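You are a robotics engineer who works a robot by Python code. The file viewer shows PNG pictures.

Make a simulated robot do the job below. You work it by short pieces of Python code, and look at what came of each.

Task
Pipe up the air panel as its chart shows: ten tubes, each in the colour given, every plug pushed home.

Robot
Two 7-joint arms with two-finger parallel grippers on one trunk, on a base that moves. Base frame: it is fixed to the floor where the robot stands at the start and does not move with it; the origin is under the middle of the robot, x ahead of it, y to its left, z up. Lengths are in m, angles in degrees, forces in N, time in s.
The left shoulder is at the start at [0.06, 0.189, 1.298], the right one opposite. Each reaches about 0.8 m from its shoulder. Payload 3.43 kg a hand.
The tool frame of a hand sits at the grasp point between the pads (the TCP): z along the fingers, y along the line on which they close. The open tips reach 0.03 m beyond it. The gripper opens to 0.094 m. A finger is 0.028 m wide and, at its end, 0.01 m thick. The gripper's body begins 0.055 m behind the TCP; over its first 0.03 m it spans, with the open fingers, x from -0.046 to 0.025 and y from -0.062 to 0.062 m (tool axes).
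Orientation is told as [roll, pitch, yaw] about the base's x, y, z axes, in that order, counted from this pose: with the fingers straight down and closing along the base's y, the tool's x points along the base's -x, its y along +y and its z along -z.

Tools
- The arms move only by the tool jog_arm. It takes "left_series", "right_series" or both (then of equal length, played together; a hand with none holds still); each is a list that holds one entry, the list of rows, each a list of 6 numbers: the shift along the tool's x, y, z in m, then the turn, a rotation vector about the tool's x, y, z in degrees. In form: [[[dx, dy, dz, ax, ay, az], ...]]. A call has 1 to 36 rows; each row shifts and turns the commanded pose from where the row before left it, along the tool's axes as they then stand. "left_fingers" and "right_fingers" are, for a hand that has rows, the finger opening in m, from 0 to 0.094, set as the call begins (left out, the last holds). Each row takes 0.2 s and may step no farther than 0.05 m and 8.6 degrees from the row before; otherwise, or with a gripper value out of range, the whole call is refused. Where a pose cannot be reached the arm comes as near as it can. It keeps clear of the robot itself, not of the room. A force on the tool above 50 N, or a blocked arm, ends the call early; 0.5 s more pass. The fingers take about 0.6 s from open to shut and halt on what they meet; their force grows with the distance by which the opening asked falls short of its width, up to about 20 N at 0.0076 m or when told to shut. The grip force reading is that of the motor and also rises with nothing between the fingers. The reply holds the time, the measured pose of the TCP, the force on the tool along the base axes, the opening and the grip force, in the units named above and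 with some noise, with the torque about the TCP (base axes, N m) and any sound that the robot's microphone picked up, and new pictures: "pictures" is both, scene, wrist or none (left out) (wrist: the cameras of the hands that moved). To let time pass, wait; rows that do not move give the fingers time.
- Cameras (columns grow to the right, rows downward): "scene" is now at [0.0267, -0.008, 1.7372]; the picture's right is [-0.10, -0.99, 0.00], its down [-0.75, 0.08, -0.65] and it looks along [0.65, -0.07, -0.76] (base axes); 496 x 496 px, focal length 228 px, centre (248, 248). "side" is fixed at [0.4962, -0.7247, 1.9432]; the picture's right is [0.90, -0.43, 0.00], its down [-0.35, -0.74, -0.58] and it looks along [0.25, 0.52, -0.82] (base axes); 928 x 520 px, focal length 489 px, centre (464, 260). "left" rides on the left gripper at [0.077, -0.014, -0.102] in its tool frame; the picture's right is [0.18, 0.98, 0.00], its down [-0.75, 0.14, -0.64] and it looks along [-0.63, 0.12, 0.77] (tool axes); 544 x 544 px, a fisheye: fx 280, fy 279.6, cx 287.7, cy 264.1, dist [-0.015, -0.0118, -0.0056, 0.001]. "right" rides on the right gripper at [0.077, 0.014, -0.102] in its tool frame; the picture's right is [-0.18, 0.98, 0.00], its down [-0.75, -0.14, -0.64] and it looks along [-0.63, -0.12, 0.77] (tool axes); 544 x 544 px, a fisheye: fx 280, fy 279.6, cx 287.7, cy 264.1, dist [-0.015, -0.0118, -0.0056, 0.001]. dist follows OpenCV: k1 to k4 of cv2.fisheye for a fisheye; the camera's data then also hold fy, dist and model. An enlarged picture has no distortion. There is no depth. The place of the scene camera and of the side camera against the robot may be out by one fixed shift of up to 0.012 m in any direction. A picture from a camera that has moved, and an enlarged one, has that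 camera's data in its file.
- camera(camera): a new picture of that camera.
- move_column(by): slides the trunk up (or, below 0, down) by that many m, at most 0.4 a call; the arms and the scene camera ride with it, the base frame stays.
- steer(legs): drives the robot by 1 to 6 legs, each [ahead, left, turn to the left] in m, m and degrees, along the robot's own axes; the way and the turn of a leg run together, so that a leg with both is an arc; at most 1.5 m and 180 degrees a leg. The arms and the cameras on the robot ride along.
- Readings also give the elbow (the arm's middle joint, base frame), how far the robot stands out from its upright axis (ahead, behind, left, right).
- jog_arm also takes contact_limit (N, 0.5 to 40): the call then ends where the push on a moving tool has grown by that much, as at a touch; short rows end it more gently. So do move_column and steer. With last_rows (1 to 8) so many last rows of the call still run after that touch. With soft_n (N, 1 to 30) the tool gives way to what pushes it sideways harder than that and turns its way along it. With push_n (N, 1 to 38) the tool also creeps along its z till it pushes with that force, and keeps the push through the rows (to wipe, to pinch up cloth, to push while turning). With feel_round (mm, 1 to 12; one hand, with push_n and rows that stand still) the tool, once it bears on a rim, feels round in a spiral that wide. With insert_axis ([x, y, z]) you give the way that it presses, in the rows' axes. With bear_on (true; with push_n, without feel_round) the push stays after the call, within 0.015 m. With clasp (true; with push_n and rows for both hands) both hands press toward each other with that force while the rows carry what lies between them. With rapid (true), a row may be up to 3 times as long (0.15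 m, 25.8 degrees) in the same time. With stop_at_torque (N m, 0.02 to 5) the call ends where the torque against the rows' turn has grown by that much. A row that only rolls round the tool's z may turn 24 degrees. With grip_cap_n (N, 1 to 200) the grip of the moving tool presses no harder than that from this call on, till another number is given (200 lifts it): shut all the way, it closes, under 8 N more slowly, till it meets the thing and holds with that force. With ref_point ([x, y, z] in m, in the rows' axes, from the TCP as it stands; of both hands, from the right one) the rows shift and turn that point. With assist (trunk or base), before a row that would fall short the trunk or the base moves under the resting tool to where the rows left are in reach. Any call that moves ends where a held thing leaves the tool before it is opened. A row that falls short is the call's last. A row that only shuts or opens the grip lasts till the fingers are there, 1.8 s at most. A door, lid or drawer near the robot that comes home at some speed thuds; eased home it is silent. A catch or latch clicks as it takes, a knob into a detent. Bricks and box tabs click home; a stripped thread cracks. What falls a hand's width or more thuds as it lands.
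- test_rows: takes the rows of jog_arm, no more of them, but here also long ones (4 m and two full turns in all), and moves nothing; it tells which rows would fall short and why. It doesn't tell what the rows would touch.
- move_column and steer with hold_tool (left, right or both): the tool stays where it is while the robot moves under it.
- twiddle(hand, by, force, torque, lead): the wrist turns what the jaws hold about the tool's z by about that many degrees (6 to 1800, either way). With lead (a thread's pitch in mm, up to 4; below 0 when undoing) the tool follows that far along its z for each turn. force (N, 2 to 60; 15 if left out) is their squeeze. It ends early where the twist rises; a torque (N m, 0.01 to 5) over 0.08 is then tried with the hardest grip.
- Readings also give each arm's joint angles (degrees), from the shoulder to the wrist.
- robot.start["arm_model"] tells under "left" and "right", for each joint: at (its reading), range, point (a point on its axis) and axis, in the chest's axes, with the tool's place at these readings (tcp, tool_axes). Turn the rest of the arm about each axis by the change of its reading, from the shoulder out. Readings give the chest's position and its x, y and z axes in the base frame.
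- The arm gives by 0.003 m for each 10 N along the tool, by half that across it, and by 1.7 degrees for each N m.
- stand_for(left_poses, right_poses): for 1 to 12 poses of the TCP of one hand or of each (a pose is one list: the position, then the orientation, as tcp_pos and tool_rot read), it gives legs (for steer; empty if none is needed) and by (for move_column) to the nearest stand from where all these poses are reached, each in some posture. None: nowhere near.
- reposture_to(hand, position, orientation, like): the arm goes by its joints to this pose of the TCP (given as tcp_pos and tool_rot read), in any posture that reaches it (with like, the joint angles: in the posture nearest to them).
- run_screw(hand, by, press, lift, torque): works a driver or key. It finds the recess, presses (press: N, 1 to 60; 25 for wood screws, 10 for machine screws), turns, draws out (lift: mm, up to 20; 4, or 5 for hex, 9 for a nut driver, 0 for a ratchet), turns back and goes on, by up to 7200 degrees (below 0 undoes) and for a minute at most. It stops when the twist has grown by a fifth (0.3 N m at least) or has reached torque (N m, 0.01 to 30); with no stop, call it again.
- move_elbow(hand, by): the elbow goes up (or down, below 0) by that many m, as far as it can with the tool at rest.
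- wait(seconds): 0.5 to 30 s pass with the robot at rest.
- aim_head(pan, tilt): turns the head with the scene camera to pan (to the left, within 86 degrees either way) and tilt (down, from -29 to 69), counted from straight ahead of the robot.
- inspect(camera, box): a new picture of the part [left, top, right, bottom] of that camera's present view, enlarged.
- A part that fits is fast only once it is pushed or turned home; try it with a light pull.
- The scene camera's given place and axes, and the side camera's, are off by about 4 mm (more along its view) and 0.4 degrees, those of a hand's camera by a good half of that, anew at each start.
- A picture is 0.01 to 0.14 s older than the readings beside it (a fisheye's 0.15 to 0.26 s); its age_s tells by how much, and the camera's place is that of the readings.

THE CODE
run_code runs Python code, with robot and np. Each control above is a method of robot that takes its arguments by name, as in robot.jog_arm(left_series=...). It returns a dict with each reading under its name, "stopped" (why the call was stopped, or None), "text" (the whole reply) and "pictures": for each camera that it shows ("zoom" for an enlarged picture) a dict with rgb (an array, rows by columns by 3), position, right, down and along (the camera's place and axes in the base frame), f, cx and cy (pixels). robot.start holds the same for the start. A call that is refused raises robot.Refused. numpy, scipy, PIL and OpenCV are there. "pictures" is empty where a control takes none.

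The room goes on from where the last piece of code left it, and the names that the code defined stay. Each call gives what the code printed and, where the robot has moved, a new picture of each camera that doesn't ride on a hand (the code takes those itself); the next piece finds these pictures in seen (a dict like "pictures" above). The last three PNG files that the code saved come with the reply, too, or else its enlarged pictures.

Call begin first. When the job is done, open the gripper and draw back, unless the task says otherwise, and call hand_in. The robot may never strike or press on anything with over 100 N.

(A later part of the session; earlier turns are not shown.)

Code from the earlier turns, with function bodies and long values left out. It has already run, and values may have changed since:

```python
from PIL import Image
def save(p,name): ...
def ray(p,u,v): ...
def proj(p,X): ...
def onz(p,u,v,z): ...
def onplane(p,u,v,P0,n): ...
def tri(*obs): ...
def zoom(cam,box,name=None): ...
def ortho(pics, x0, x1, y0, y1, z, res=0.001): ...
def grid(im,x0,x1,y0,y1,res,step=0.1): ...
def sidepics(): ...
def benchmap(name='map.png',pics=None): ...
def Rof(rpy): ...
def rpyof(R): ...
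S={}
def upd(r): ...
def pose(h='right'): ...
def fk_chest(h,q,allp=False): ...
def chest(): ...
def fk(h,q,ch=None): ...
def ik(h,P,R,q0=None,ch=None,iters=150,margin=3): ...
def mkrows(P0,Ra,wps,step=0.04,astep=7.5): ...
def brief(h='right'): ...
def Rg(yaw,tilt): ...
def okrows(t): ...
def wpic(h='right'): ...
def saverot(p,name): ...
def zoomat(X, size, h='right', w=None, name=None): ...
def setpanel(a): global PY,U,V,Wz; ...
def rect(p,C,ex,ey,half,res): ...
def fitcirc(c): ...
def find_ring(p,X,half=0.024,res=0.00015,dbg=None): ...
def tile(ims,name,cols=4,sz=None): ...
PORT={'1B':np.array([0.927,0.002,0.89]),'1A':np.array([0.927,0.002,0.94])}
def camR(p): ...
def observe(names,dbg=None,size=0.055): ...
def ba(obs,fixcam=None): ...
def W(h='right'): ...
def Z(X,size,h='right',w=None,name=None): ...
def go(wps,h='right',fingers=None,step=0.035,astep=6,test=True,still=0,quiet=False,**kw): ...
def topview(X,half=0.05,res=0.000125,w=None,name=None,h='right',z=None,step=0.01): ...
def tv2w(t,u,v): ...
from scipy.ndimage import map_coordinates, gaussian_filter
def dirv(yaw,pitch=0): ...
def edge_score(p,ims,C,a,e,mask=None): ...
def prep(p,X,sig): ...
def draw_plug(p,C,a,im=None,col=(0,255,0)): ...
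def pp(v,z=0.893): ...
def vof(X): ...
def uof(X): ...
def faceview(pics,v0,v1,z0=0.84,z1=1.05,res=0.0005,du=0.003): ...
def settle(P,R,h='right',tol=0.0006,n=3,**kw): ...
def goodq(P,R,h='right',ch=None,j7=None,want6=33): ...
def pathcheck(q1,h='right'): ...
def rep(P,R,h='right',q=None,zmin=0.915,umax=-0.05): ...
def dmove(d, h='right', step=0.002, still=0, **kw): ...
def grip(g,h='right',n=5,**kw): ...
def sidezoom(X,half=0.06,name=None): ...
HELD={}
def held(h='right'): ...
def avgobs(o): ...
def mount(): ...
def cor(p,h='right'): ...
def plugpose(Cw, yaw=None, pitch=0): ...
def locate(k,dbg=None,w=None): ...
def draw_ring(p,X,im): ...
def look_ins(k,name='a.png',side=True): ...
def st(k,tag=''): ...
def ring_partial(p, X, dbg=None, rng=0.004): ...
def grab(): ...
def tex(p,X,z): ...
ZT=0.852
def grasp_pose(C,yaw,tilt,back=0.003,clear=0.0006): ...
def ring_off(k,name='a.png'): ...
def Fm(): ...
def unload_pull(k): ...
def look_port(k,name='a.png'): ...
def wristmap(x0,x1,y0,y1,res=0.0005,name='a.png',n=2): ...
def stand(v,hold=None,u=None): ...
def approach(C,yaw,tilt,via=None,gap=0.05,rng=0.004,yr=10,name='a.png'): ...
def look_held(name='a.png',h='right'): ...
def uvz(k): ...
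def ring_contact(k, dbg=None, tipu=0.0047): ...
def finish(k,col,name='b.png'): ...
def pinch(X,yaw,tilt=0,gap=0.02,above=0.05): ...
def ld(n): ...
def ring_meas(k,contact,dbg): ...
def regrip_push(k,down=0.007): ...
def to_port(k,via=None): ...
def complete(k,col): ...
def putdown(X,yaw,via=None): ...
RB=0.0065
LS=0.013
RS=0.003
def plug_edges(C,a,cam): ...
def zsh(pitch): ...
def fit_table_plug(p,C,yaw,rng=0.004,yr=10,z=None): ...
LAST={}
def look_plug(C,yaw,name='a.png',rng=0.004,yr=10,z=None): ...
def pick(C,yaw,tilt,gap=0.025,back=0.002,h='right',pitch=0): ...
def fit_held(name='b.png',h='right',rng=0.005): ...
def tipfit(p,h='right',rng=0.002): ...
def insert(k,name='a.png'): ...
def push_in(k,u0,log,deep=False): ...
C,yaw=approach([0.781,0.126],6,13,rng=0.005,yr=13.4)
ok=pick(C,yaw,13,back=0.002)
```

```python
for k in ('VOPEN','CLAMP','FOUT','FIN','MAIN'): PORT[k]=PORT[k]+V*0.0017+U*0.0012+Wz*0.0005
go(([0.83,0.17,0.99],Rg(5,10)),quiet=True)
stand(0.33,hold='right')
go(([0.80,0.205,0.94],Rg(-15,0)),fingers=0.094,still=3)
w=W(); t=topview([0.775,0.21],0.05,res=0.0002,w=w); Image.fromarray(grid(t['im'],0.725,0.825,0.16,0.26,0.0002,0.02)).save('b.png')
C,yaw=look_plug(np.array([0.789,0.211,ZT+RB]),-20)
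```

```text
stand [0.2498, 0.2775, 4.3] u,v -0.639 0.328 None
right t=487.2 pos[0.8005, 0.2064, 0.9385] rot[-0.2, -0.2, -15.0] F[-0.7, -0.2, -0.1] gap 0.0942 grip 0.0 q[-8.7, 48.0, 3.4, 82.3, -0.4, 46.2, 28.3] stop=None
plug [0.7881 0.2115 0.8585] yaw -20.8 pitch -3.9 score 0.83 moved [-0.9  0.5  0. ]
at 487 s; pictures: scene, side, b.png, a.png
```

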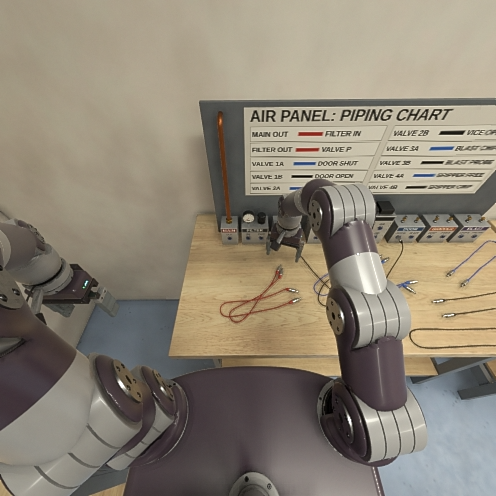

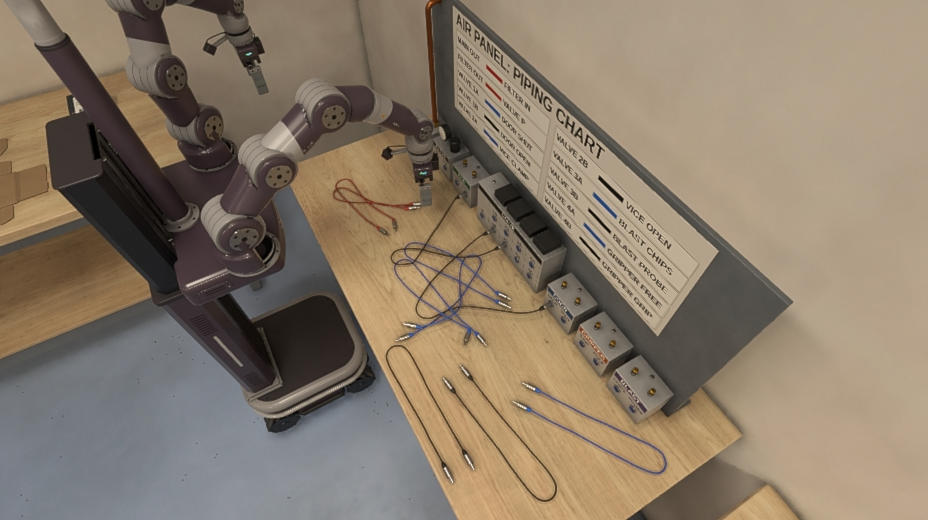

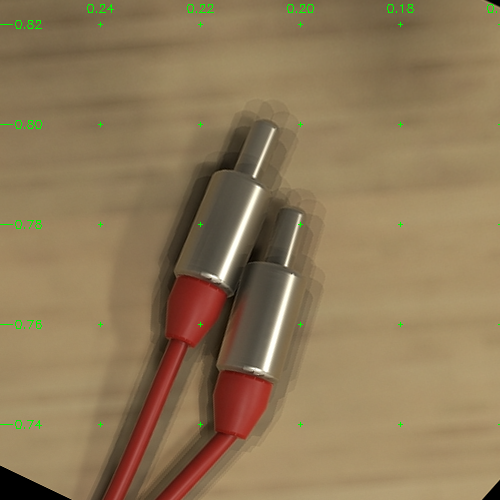

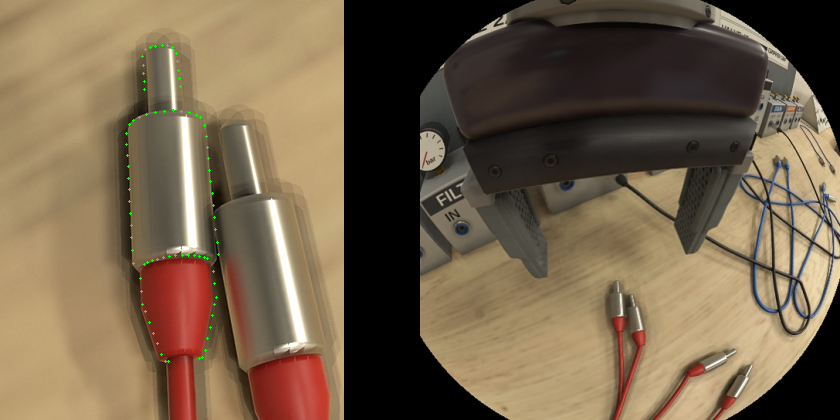

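```python
X=C+dirv(yaw)*0.0165
ok=pinch(X,yaw,gap=0.018,above=0.02)
if ok:
    P,R=pose(); go([(P+[0.003,0.002,0.012],R),([0.815,0.275,P[2]+0.012],Rg(5,0))],step=0.006)
    dmove([0,0,-0.014],step=0.001,contact_limit=2); grip(0.02,n=4); dmove([0,0,0.055],step=0.015); grip(0.094,n=4)
    w=W(); t=topview([0.78,0.24],0.08,res=0.00032,w=w); Image.fromarray(grid(t['im'],0.70,0.86,0.16,0.32,0.00032,0.02)).save('b.png')
```

```text
touch dz -0.2 True
gap 0.0047
right t=497.0 pos[0.8141, 0.2742, 0.8923] rot[-0.1, 0.2, 5.0] F[0.0, 0.1, -0.5] gap 0.0047 grip 20.0 q[-15.6, 59.0, 2.7, 70.6, -0.1, 47.8, 15.0] stop=None
at 504 s; pictures: scene, side, b.png
```

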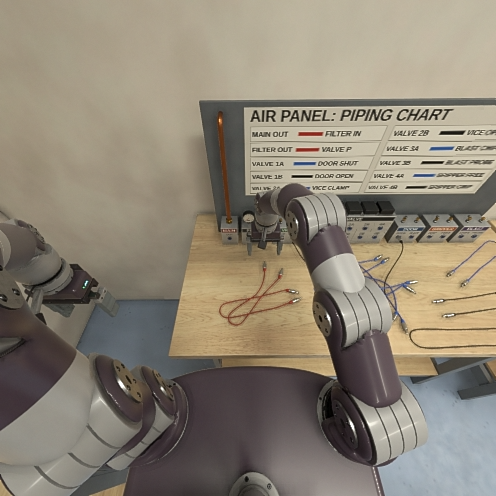

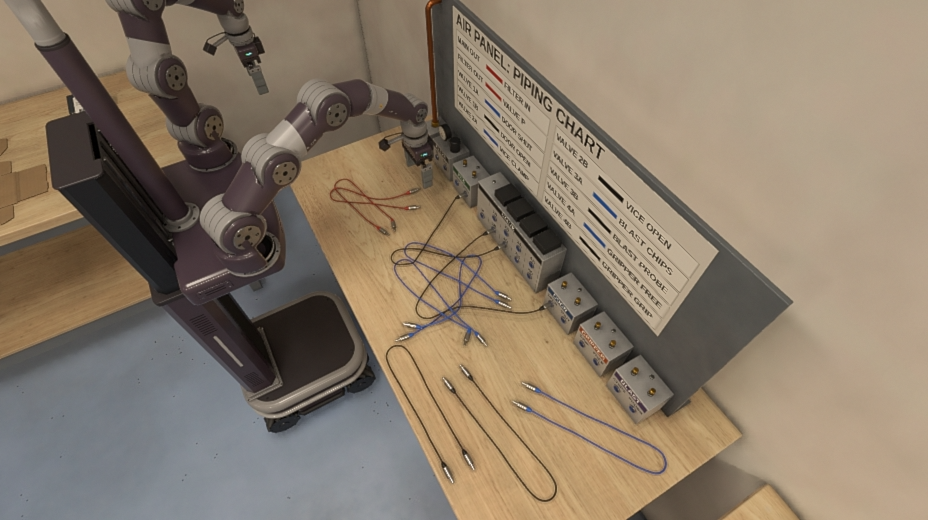

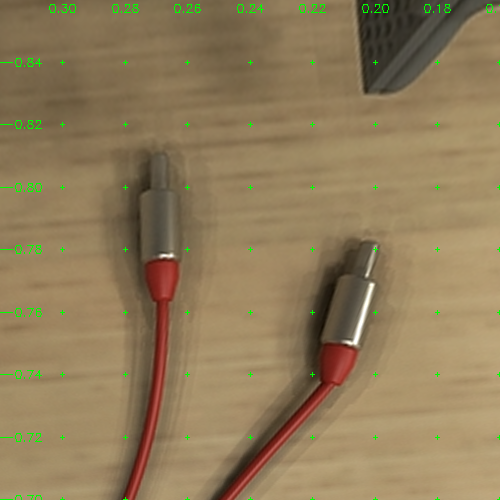

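```python
def do(Cxy,yaw,k,col,tilt,back=0.002,via=None,via2=None,rng=0.005,yr=10,lift=0.035,gap=0.025,look=True):
    if look:
        C,yaw=approach(Cxy,yaw,tilt,via=via,rng=rng,yr=yr,name='d.png')
    else: C,yaw=LAST['C'],LAST['yaw']
    if LAST['sc']<0.55: print('weak fit'); return False
    pt=LAST['pitch'] if LAST['pitch']<-2.5 else 0
    if not pick(C,yaw,tilt,gap=gap,back=back,pitch=pt): print('pick failed'); return False
    dmove(Wz*lift,step=0.01,still=3); fit_held('c.png')
    to_port(k,via2() if via2 else None); return complete(k,col)
do([0.797,0.269],1,'FOUT','red',17)
```

```text
right t=506.0 pos[0.7728, 0.2707, 0.9176] rot[0.1, -17.0, 1.3] F[-0.4, 0.1, -0.7] gap 0.0501 grip 0.0 q[-19.5, 38.0, 14.4, 94.8, -20.8, 18.1, 41.7] stop=None
plug [0.7978 0.2698 0.8585] yaw 0.9 pitch -0.5 score 0.80 moved [0.8 0.8 0. ]
touch True dz vs plan -1.1 xy err [ 2.6 -1.1]
grip 0.0118 19.8
held: shift -1.0 mm pitch 0.5 score 0.79 tilt 16.5; shoulder ahead of finger corner 1.2, of box -4.2
right t=516.7 pos[0.8529, 0.2842, 0.9183] rot[0.2, -16.5, 4.8] F[0.5, -0.4, -0.4] gap 0.0118 grip 20.0 q[-16.7, 52.6, 6.2, 74.9, -8.5, 30.5, 23.0] stop=None
   standoff needed v,z 0.3 -0.6 (ring score 41, ring-map 1.1 1.3, tip dz [0.  0.2])
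touch uvz [-6.9  1.3 -0.2]
-6.1:[-2, -1, -1] -4.3:[-5, -1, -1] -1.8:[-4, -2, 0] -2.3:[-6, -1, -1] -1.8:[-9, -1, -1] -0.5:[-11, -1, -1] -0.1:[-13, -1, -1] 4.2:[-10, -1, -1] snap snap
m seat uvz [ 4.7 -0.1  0.3] F [-13.2  -1.   -0.6] M [-0.07, 0.35, -0.07] gap 0.0118 [] 
m pull uvz [ 4.5 -0.2  0. ] F [ 7.6 -1.4 -3.6] M [-0.02, -0.03, -0.06] gap 0.0118 [] 
DONE {'DOPEN': 'black', '1B': 'black', '2B': 'black', 'VOPEN': 'black', 'FOUT': 'red'}
at 541 s; pictures: scene, side, c.png, a.png, b.png
```

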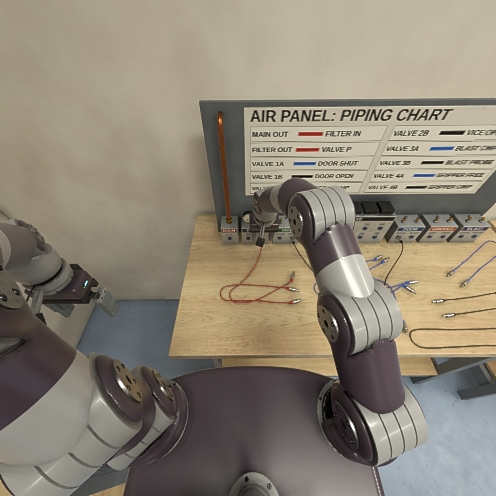

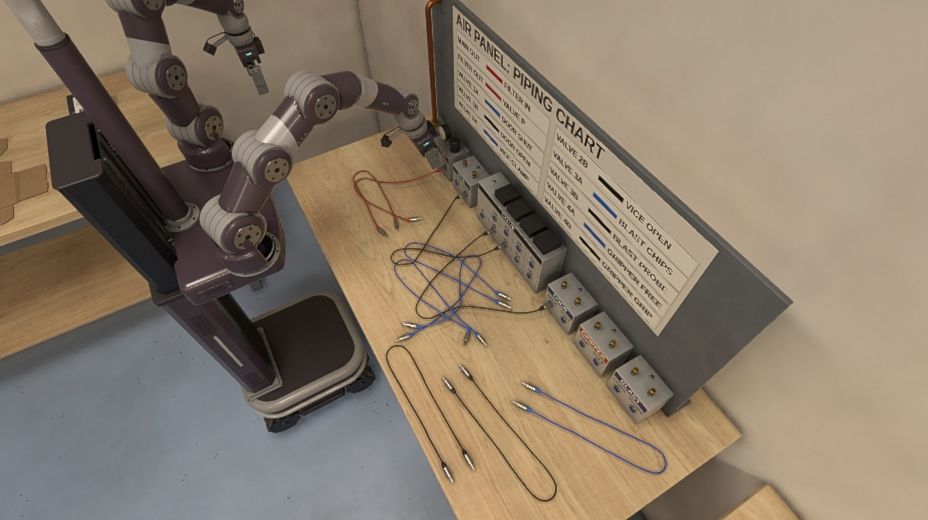

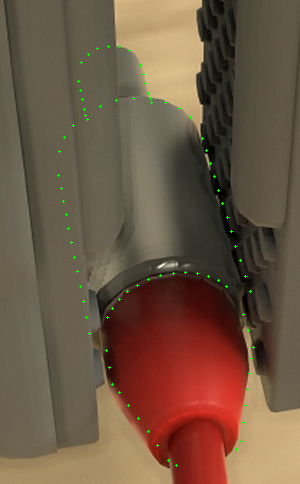

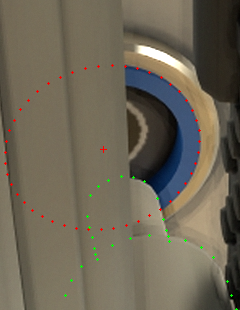

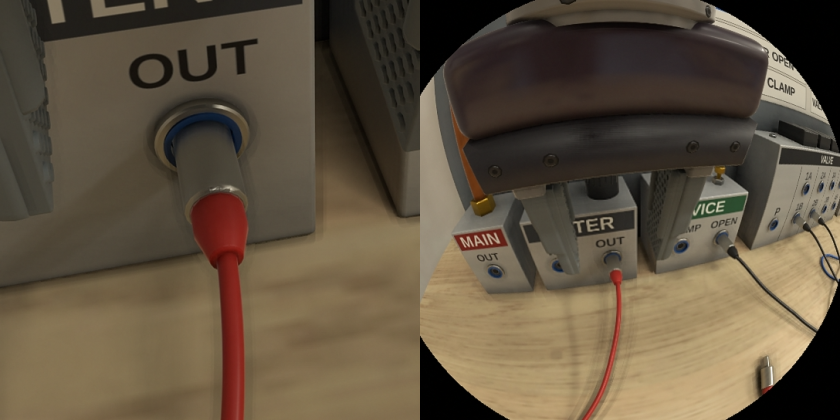

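```python
for k in ('CLAMP','FOUT','FIN','MAIN'): PORT[k]=PORT[k]+U*0.001
go([([0.81,0.28,1.0],Rg(5,10)),([0.76,0.27,1.02],Rg(5,0))],fingers=0.094,still=3)
wristmap(0.56,0.88,0.06,0.48,res=0.0005);
```

```text
right t=542.7 pos[0.7601, 0.2694, 1.0197] rot[0.0, -0.2, 4.8] F[-0.1, 0.2, -0.9] gap 0.0937 grip 0.1 q[-17.3, 36.1, 4.2, 85.2, 0.0, 54.2, 16.9] stop=None
at 543 s; pictures: scene, side, a.png
```

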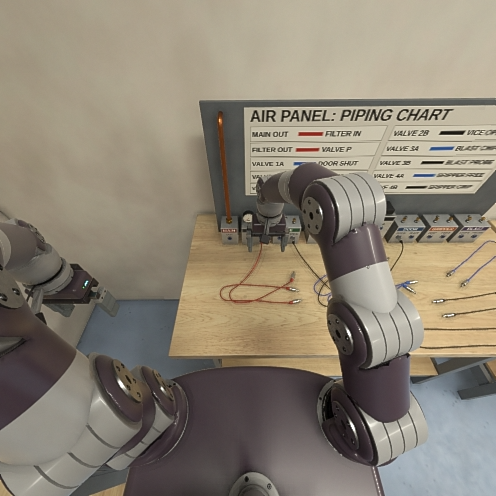

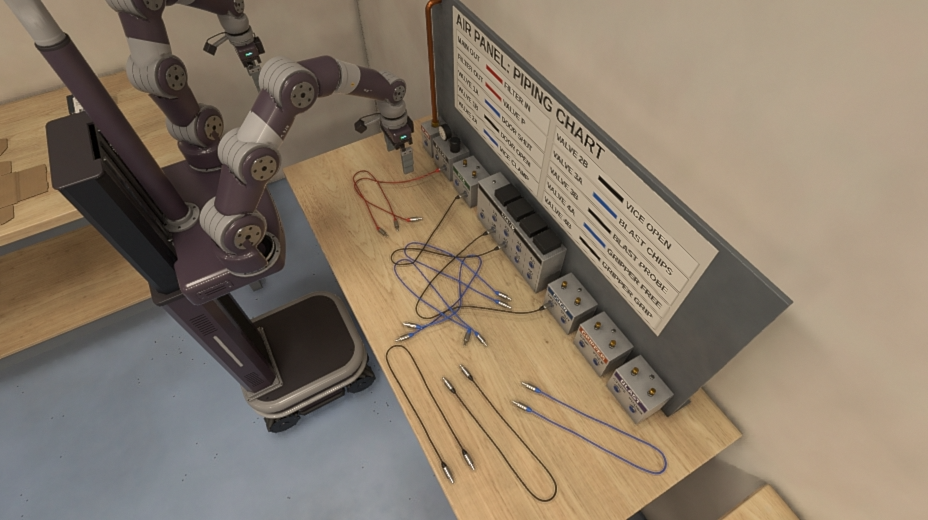

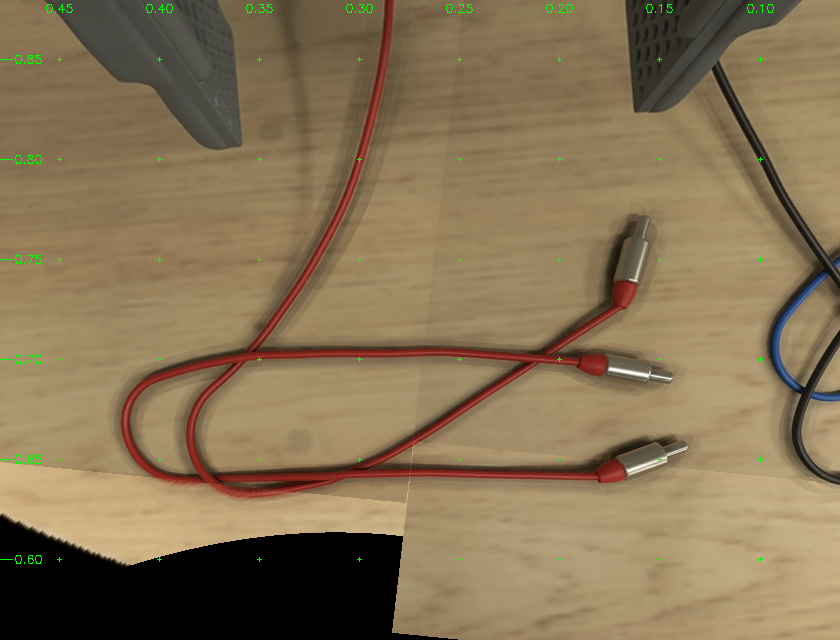

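```python
stand(0.44,hold='right')
C,yaw=approach([0.692,0.158],-100,15,via=[([0.72,0.22,0.99],Rg(-50,10))])
```

```text
stand [0.2435, 0.3887, 4.3] u,v -0.639 0.438 None
right t=550.4 pos[0.6976, 0.1817, 0.9178] rot[0.2, -15.2, -100.1] F[0.0, 0.3, 0.0] gap 0.0499 grip 0.1 q[0.3, 29.6, 22.6, 98.6, -25.9, 35.6, 126.2] stop=None
plug [0.6929 0.1578 0.8585] yaw -100.2 pitch -1.4 score 0.84 moved [ 0.9 -0.2  0. ]
at 550 s; pictures: scene, side, a.png
```

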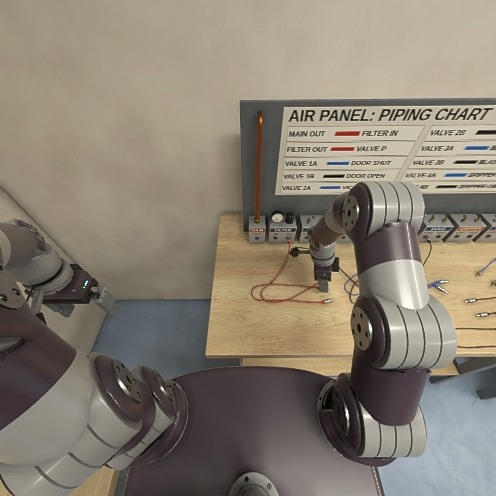

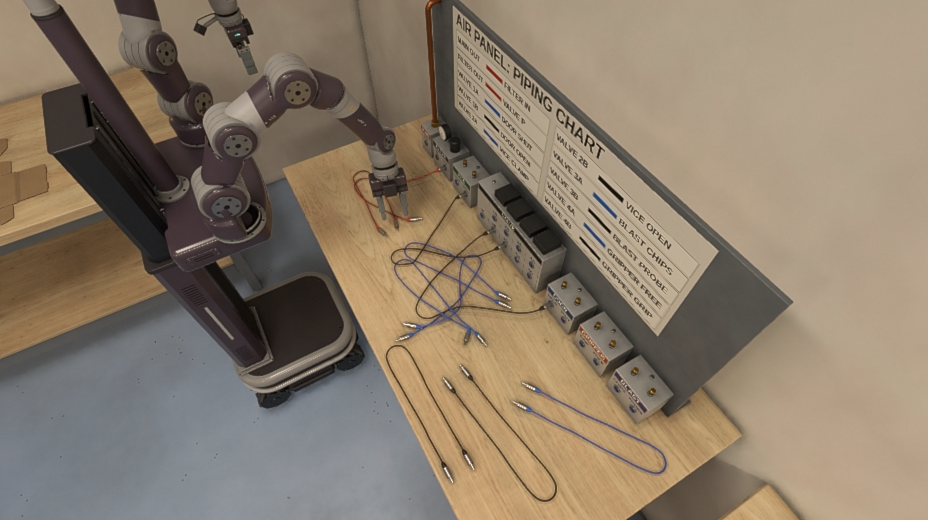

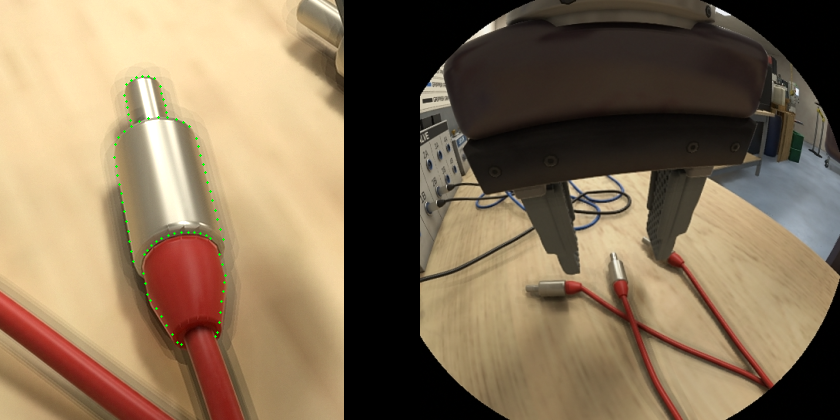

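```python
def pick(C,yaw,tilt,gap=0.025,back=0.002,h='right',pitch=0,slide=0):
    th=tilt+pitch; P,R=grasp_pose(C,yaw,th,back); off=dirv(yaw)*slide
    go((P+off+[0,0,0.018],R),h,fingers=gap,quiet=True,step=0.01,still=1)
    go((P+off+[0,0,0.007],R),h,quiet=True,step=0.004,contact_limit=3)
    if S['stopped']: print('EARLY TOUCH',brief(h)); return False
    r=dmove([0,0,-0.012],h,step=0.0008,contact_limit=2.0); dz=(pose(h)[0][2]-P[2])*1000; print('touch',bool(S['stopped']),'dz vs plan %.1f'%dz,'xy err',np.round((pose(h)[0]-P-off)[:2]*1e3,1))
    if dz>2.0: print('HIGH TOUCH'); return False
    if slide:
        dmove([0,0,0.001],h); dmove(-off,h,step=0.002); dmove([0,0,-0.004],h,step=0.0008,contact_limit=2.0)
    dmove([0,0,0.0003],h,still=1)
    Pg,Rg_=pose(h); Pg=(Pg+P)/2; Pg[2]=P[2]-0.0005; grip(0.0,h); print('grip',S[h+'_finger_gap'],S[h+'_grip_force'])
    Cl=R.T@(np.array([C[0],C[1],zsh(pitch)])-Pg); Cl[1]=0.0003
    al=R.T@dirv(yaw,pitch); al[1]=0; al/=np.linalg.norm(al)
    HELD.clear(); HELD.update(C=Cl,a=al,tilt=tilt); return 0.0095<S[h+'_finger_gap']<0.0135
ok=pick(C,yaw,15,gap=0.023,slide=0.009); print(ok)
if ok:
    dmove(Wz*0.04,step=0.01,still=3); fit_held('c.png')
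    to_port('MAIN',[plugpose([0.76,0.21,0.95],-65),plugpose([0.82,0.30,0.95],-25),plugpose([0.84,0.40,0.93],5)]); complete('MAIN','red')
```

```text
touch True dz vs plan -0.3 xy err [ 0.1 -0.5]
grip 0.0114 19.9
True
held: shift -1.4 mm pitch -0.5 score 0.74 tilt 15.5; shoulder ahead of finger corner -0.1, of box -7.1
right t=568.5 pos[0.8459, 0.4089, 0.9169] rot[0.1, -15.7, 5.1] F[0.4, -1.4, 0.0] gap 0.0114 grip 19.6 q[-18.2, 53.2, 8.9, 69.2, -8.3, 33.8, 23.8] stop=None
   standoff needed v,z 0.7 0.6 (ring score 40, ring-map 1.5 1.4, tip dz [0.1 0. ])
touch uvz [-7.2 -0.1 -1.5]
-6.8:[-2, -2, 0] -5.1:[-3, -2, -1] -3.3:[-4, -1, -2] -2.1:[-5, -2, -1] -0.0:[-6, -1, -1] 0.0:[-9, -1, -1] 0.5:[-10, 0, 0] 0.8:[-12, 1, 0] 3.9:[-14, 0, -1] 3.9:[-17, 0, 0] 3.9:[-21, 0, 0] stuck
NO SNAP YET
at 587 s; pictures: scene, side, c.png, a.png, b.png
```

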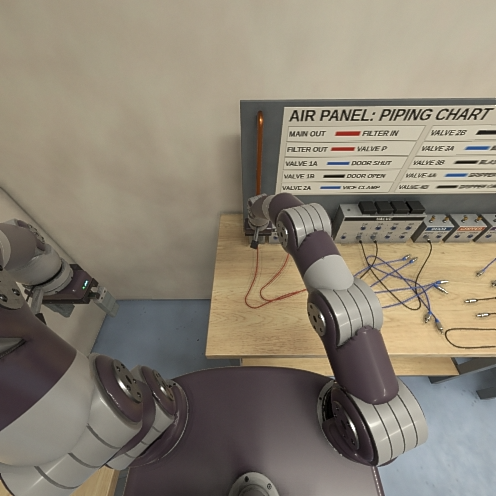

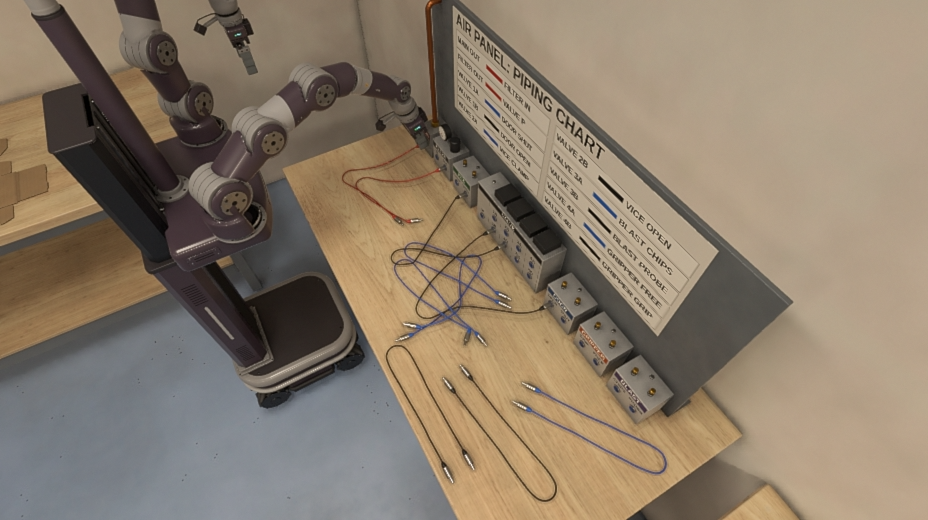

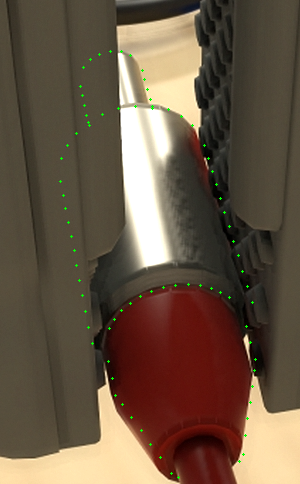

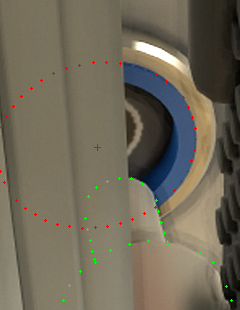

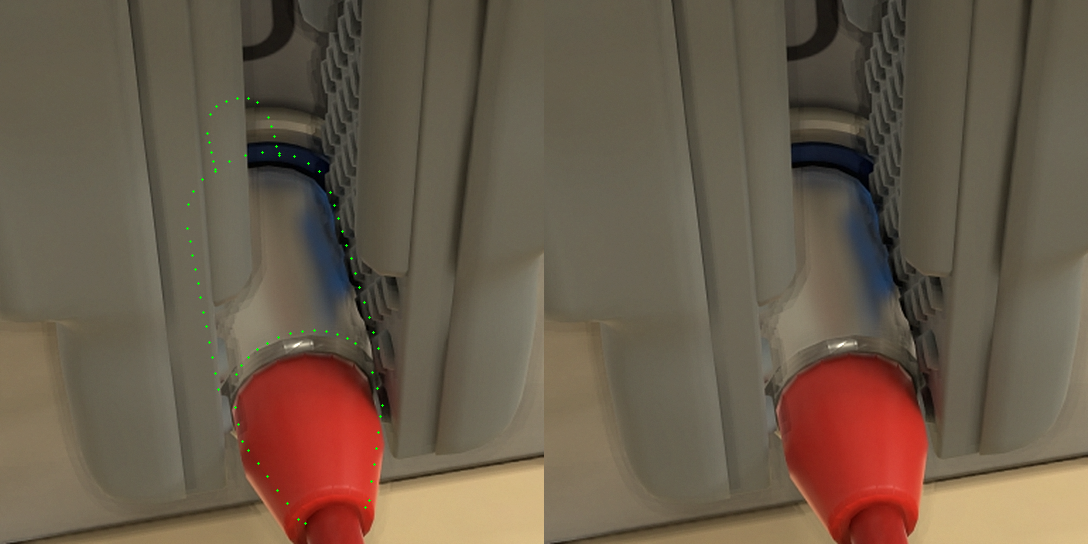

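```python
HELD['u0']=-0.0078
if regrip_push('MAIN'): finish('MAIN','red')
else: look_held('a.png')
```

```text
m regrip uvz [0.5 0.8 0. ] F [-0.   0.3  0. ] M [0.09, 0.0, 0.11] gap 0.0116 [] 
m uvz [0.5 0.7 0.1] F [-3.5  3.8 -0.3] M [0.05, 0.12, 0.13] gap 0.0116 [] 
m uvz [0.5 0.8 0.1] F [-8.2  1.9 -0.2] M [0.03, 0.19, 0.06] gap 0.0116 [] 
m uvz [1.3 0.  0.7] F [-10.1   1.    0. ] M [0.0, 0.21, 0.03] gap 0.0116 ['heard: snap'] 
m seat uvz [2.5 1.4 0.5] F [-11.2   0.7   0.9] M [-0.03, 0.2, 0.03] gap 0.0116 [] 
m pull uvz [2.4 1.2 0.4] F [5.9 1.3 0.2] M [0.02, 0.01, 0.0] gap 0.0116 [] 
DONE {'DOPEN': 'black', '1B': 'black', '2B': 'black', 'VOPEN': 'black', 'FOUT': 'red', 'MAIN': 'red'}
at 607 s; pictures: scene, side, b.png
```

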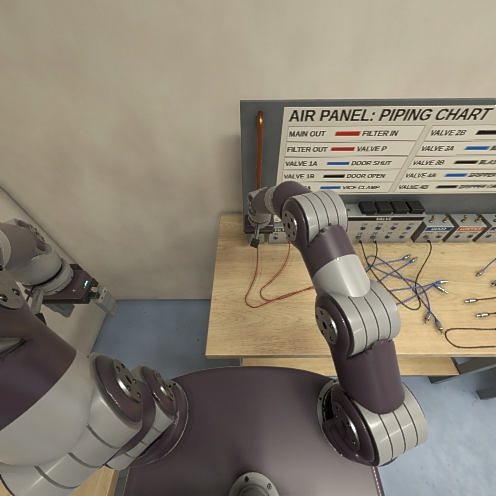

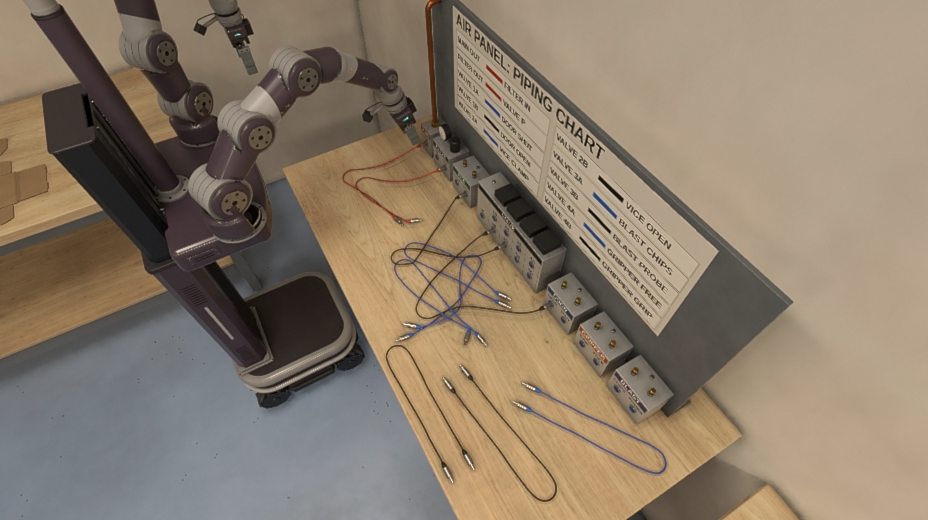

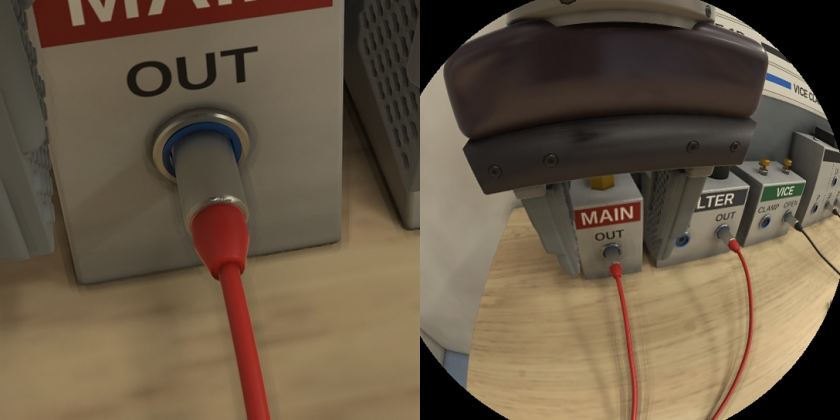

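```python
go([([0.80,0.38,1.0],Rg(5,10)),([0.74,0.27,1.0],Rg(5,0))],fingers=0.094,still=3)
wristmap(0.58,0.82,0.10,0.46,res=0.0004);
```

```text
right t=609.1 pos[0.7401, 0.27, 0.9996] rot[0.1, 0.1, 5.0] F[0.3, 0.3, 0.1] gap 0.0934 grip 0.1 q[-4.2, 28.2, 12.5, 92.5, 0.2, 46.9, 3.6] stop=None
at 609 s; pictures: scene, side, a.png
```

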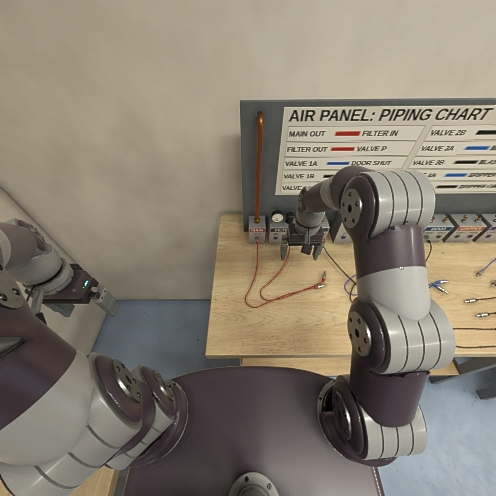

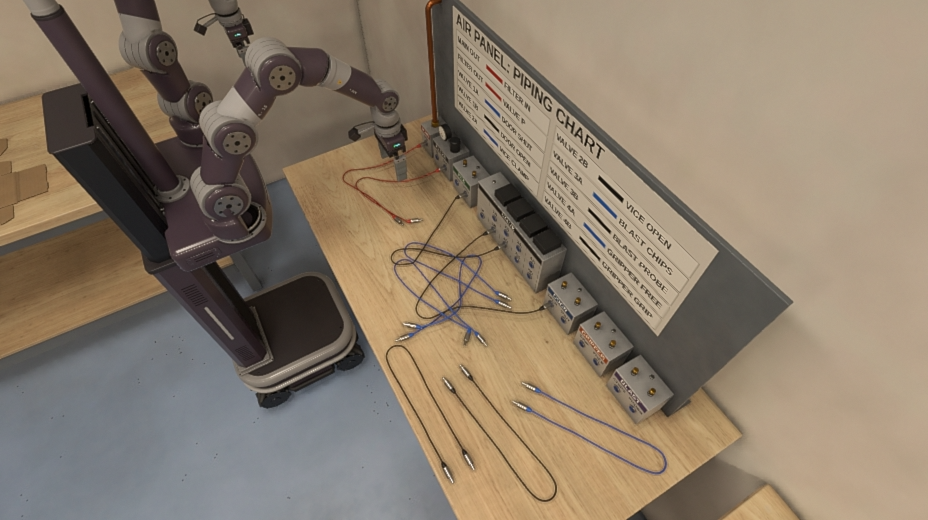

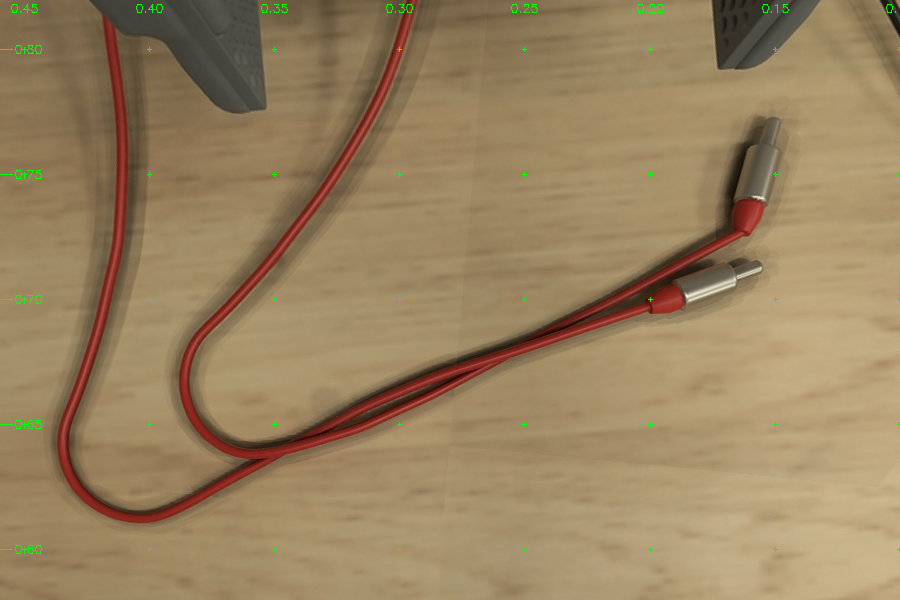

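```python
stand(0.24,hold='right')
do([0.760,0.153],-12,'P','red',19.5,back=0.0025,via2=lambda:[plugpose([0.80,0.12,0.93],-10),plugpose([0.85,0.065,0.925],5)],lift=0.045)
```

```text
stand [0.2616, 0.1901, 4.4] u,v -0.641 0.240 None
right t=615.8 pos[0.732, 0.1584, 0.9174] rot[0.4, -19.4, -12.4] F[-0.5, -0.2, 0.6] gap 0.0500 grip 0.1 q[-21.8, 21.8, 34.4, 96.1, -45.1, 16.8, 80.9] stop=None
plug [0.7574 0.1571 0.8585] yaw -15.7 pitch -0.4 score 0.76 moved [-2.6  4.1  0. ]
touch True dz vs plan -0.6 xy err [0.2 1.7]
grip 0.0117 20.5
held: shift -0.4 mm pitch -0.5 score 0.77 tilt 20.0; shoulder ahead of finger corner 2.2, of box 2.6
right t=628.3 pos[0.8705, 0.0635, 0.9166] rot[-0.1, -20.2, 4.8] F[0.9, 0.3, -0.3] gap 0.0117 grip 19.8 q[-1.6, 45.2, 12.3, 82.8, -1.4, 19.3, 2.5] stop=None
   standoff needed v,z 1.2 0.3 (ring score 37, ring-map 0.4 1.0, tip dz [0.  0.1])
touch uvz [-8.6  1.1  0.3]
-8.7:[-1, 0, -2] -7.2:[-5, -1, 0] -4.9:[-4, 0, 0] -4.7:[-5, -1, -1] -3.7:[-7, -1, 0] -3.4:[-9, 1, 0] -2.5:[-13, -1, 0] -2.1:[-14, -1, 0] 1.6:[-10, 0, 1] snap snap
m seat uvz [1.6 1.3 1.2] F [-13.2   1.1   0.5] M [-0.02, 0.31, 0.01] gap 0.0117 [] 
m pull uvz [1.4 1.3 1.1] F [ 6.3 -1.  -2.5] M [-0.04, -0.12, -0.03] gap 0.0117 [] 
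DONE {'DOPEN': 'black', '1B': 'black', '2B': 'black', 'VOPEN': 'black', 'FOUT': 'red', 'MAIN': 'red', 'P': 'red'}
at 653 s; pictures: scene, side, c.png, a.png, b.png
```

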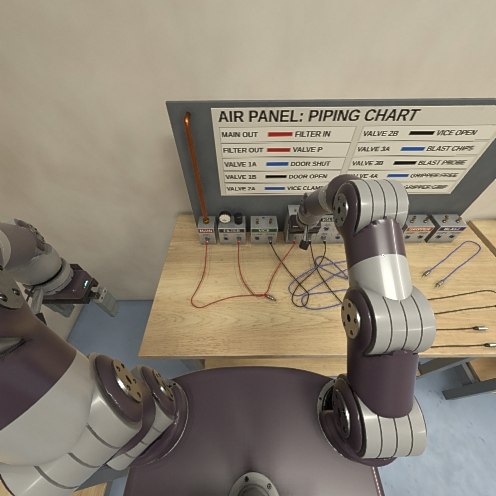

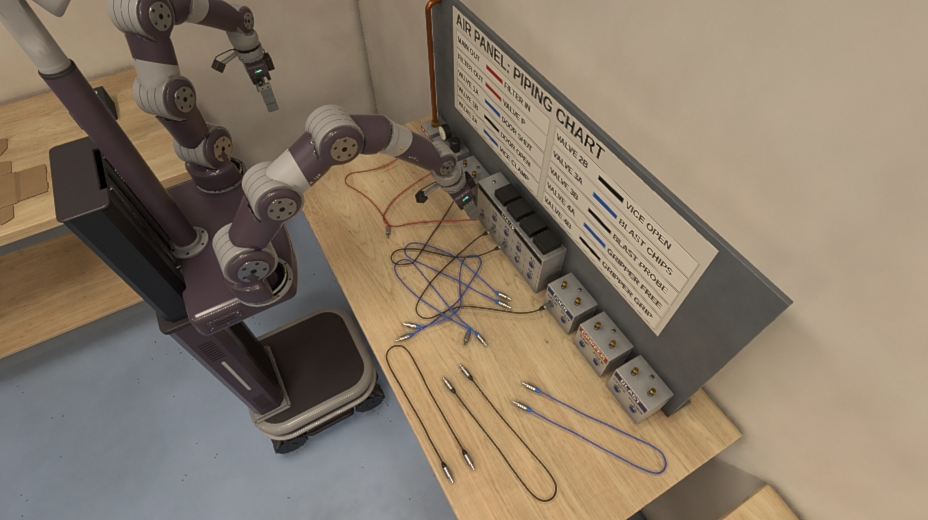

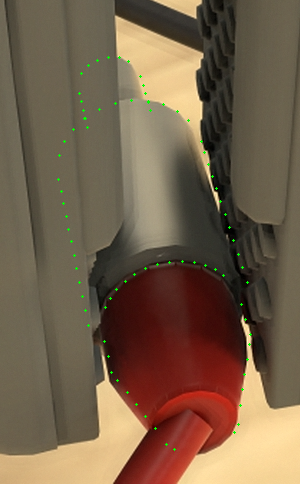

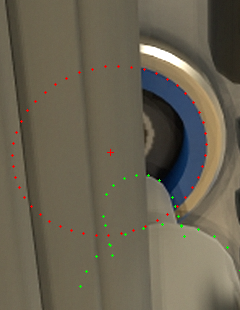

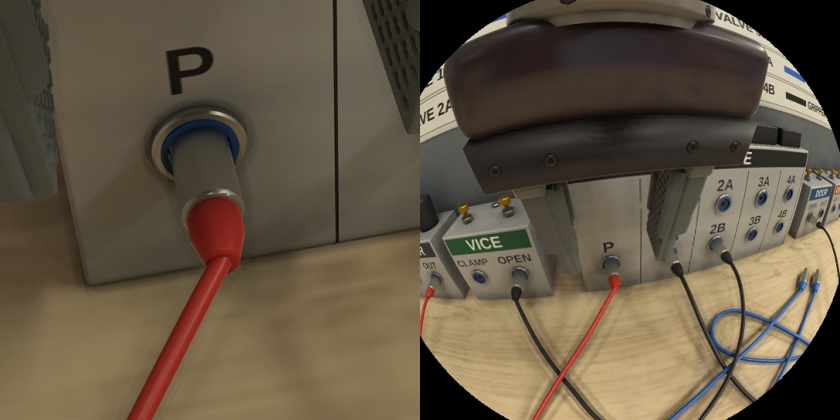

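```python
go([([0.82,0.08,1.0],Rg(5,10)),([0.73,0.19,0.99],Rg(5,0))],fingers=0.094,still=3)
stand(0.40,hold='right'); upd(robot.wait(seconds=0.5))
wristmap(0.58,0.80,0.08,0.34,res=0.0004);
```

```text
right t=654.6 pos[0.7293, 0.1898, 0.9907] rot[-0.1, -0.1, 5.2] F[0.3, 0.5, -0.4] gap 0.0937 grip 0.2 q[-20.4, 31.0, 10.7, 92.5, -0.2, 45.6, 19.8] stop=None
stand [0.2492, 0.3535, 4.2] u,v -0.640 0.401 None
at 659 s; pictures: scene, side, a.png
```

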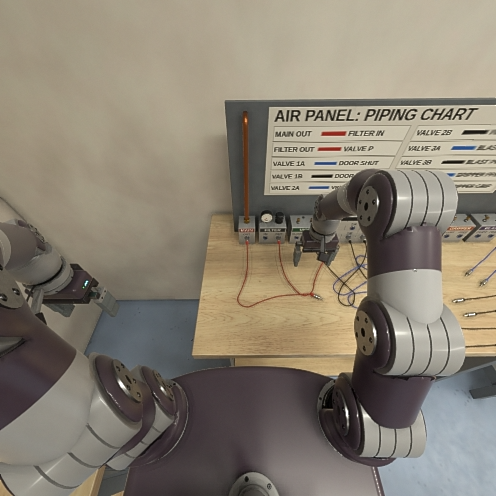

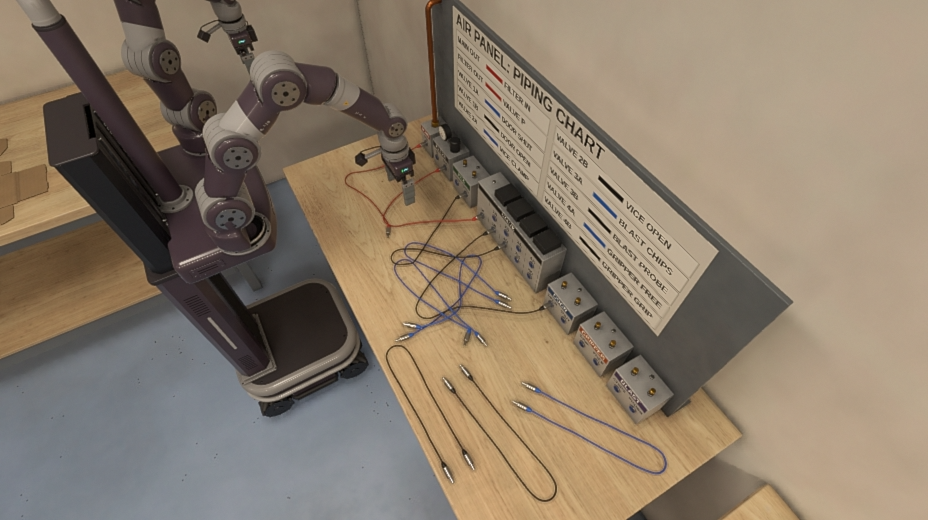

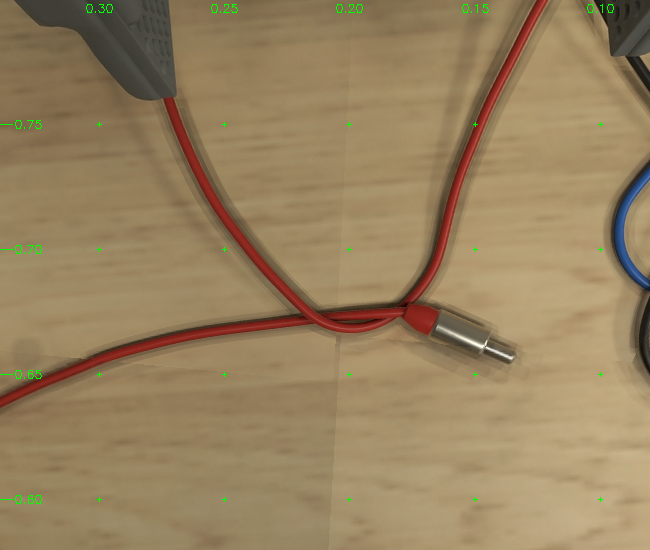

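```python
def do(Cxy,yaw,k,col,tilt,back=0.003,via=None,via2=None,rng=0.005,yr=10,lift=0.035,gap=0.025,look=True,slide=0):
    if look:
        C,yaw=approach(Cxy,yaw,tilt,via=via,rng=rng,yr=yr,name='d.png')
    else: C,yaw=LAST['C'],LAST['yaw']
    if LAST['sc']<0.6: print('weak fit'); return False
    pt=LAST['pitch'] if LAST['pitch']<-2.5 else 0
    if not pick(C,yaw,tilt,gap=gap,back=back,pitch=pt,slide=slide): print('pick failed'); return False
    dmove(Wz*lift,step=0.01,still=3); fit_held('c.png')
    to_port(k,via2() if via2 else None); return complete(k,col)
do([0.661,0.146],-112,'FIN','red',17,back=0.004,via=[([0.70,0.19,0.99],Rg(-60,10))],via2=lambda:[plugpose([0.72,0.20,0.95],-70),plugpose([0.78,0.28,0.955],-25),plugpose([0.835,0.335,0.93],5)],lift=0.045,slide=0.009,gap=0.023)
```

```text
right t=663.7 pos[0.6703, 0.1682, 0.9188] rot[-0.2, -16.8, -112.0] F[-0.1, -0.1, -0.5] gap 0.0498 grip 0.2 q[-4.3, 26.3, 26.5, 99.4, -23.2, 39.1, 140.2] stop=None
plug [0.6611 0.1455 0.8585] yaw -113.9 pitch -1.3 score 0.82 moved [ 0.1 -0.5  0. ]
touch True dz vs plan -1.1 xy err [-0.5  0.6]
grip 0.0118 20.1
held: shift -1.0 mm pitch 0.0 score 0.79 tilt 17.0; shoulder ahead of finger corner 3.1, of box -1.5
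right t=681.2 pos[0.8495, 0.3353, 0.9176] rot[0.4, -17.2, 4.9] F[0.4, 0.5, -0.4] gap 0.0118 grip 20.0 q[-14.7, 49.3, 11.4, 73.9, -7.9, 28.7, 20.4] stop=None
   standoff needed v,z 0.1 0.0 (ring score 42, ring-map 0.3 1.4, tip dz [0.1 0.1])
touch uvz [-6.2 -0.4 -0. ]
-6.2:[-2, 2, -1] -2.9:[-3, 1, 0] -4.0:[-5, 1, 0] -1.6:[-7, 2, 0] -0.6:[-10, 1, 0] -0.1:[-12, 1, 1] 3.5:[-10, 2, 1] snap snap
m seat uvz [ 3.9 -1.  -0.1] F [-10.5  -0.    0.8] M [-0.03, 0.26, 0.02] gap 0.0118 [] 
m pull uvz [ 3.8 -1.  -0.2] F [ 5.7  0.7 -0.4] M [0.05, -0.09, 0.02] gap 0.0118 [] 
DONE {'DOPEN': 'black', '1B': 'black', '2B': 'black', 'VOPEN': 'black', 'FOUT': 'red', 'MAIN': 'red', 'P': 'red', 'FIN': 'red'}
at 703 s; pictures: scene, side, c.png, a.png, b.png
```

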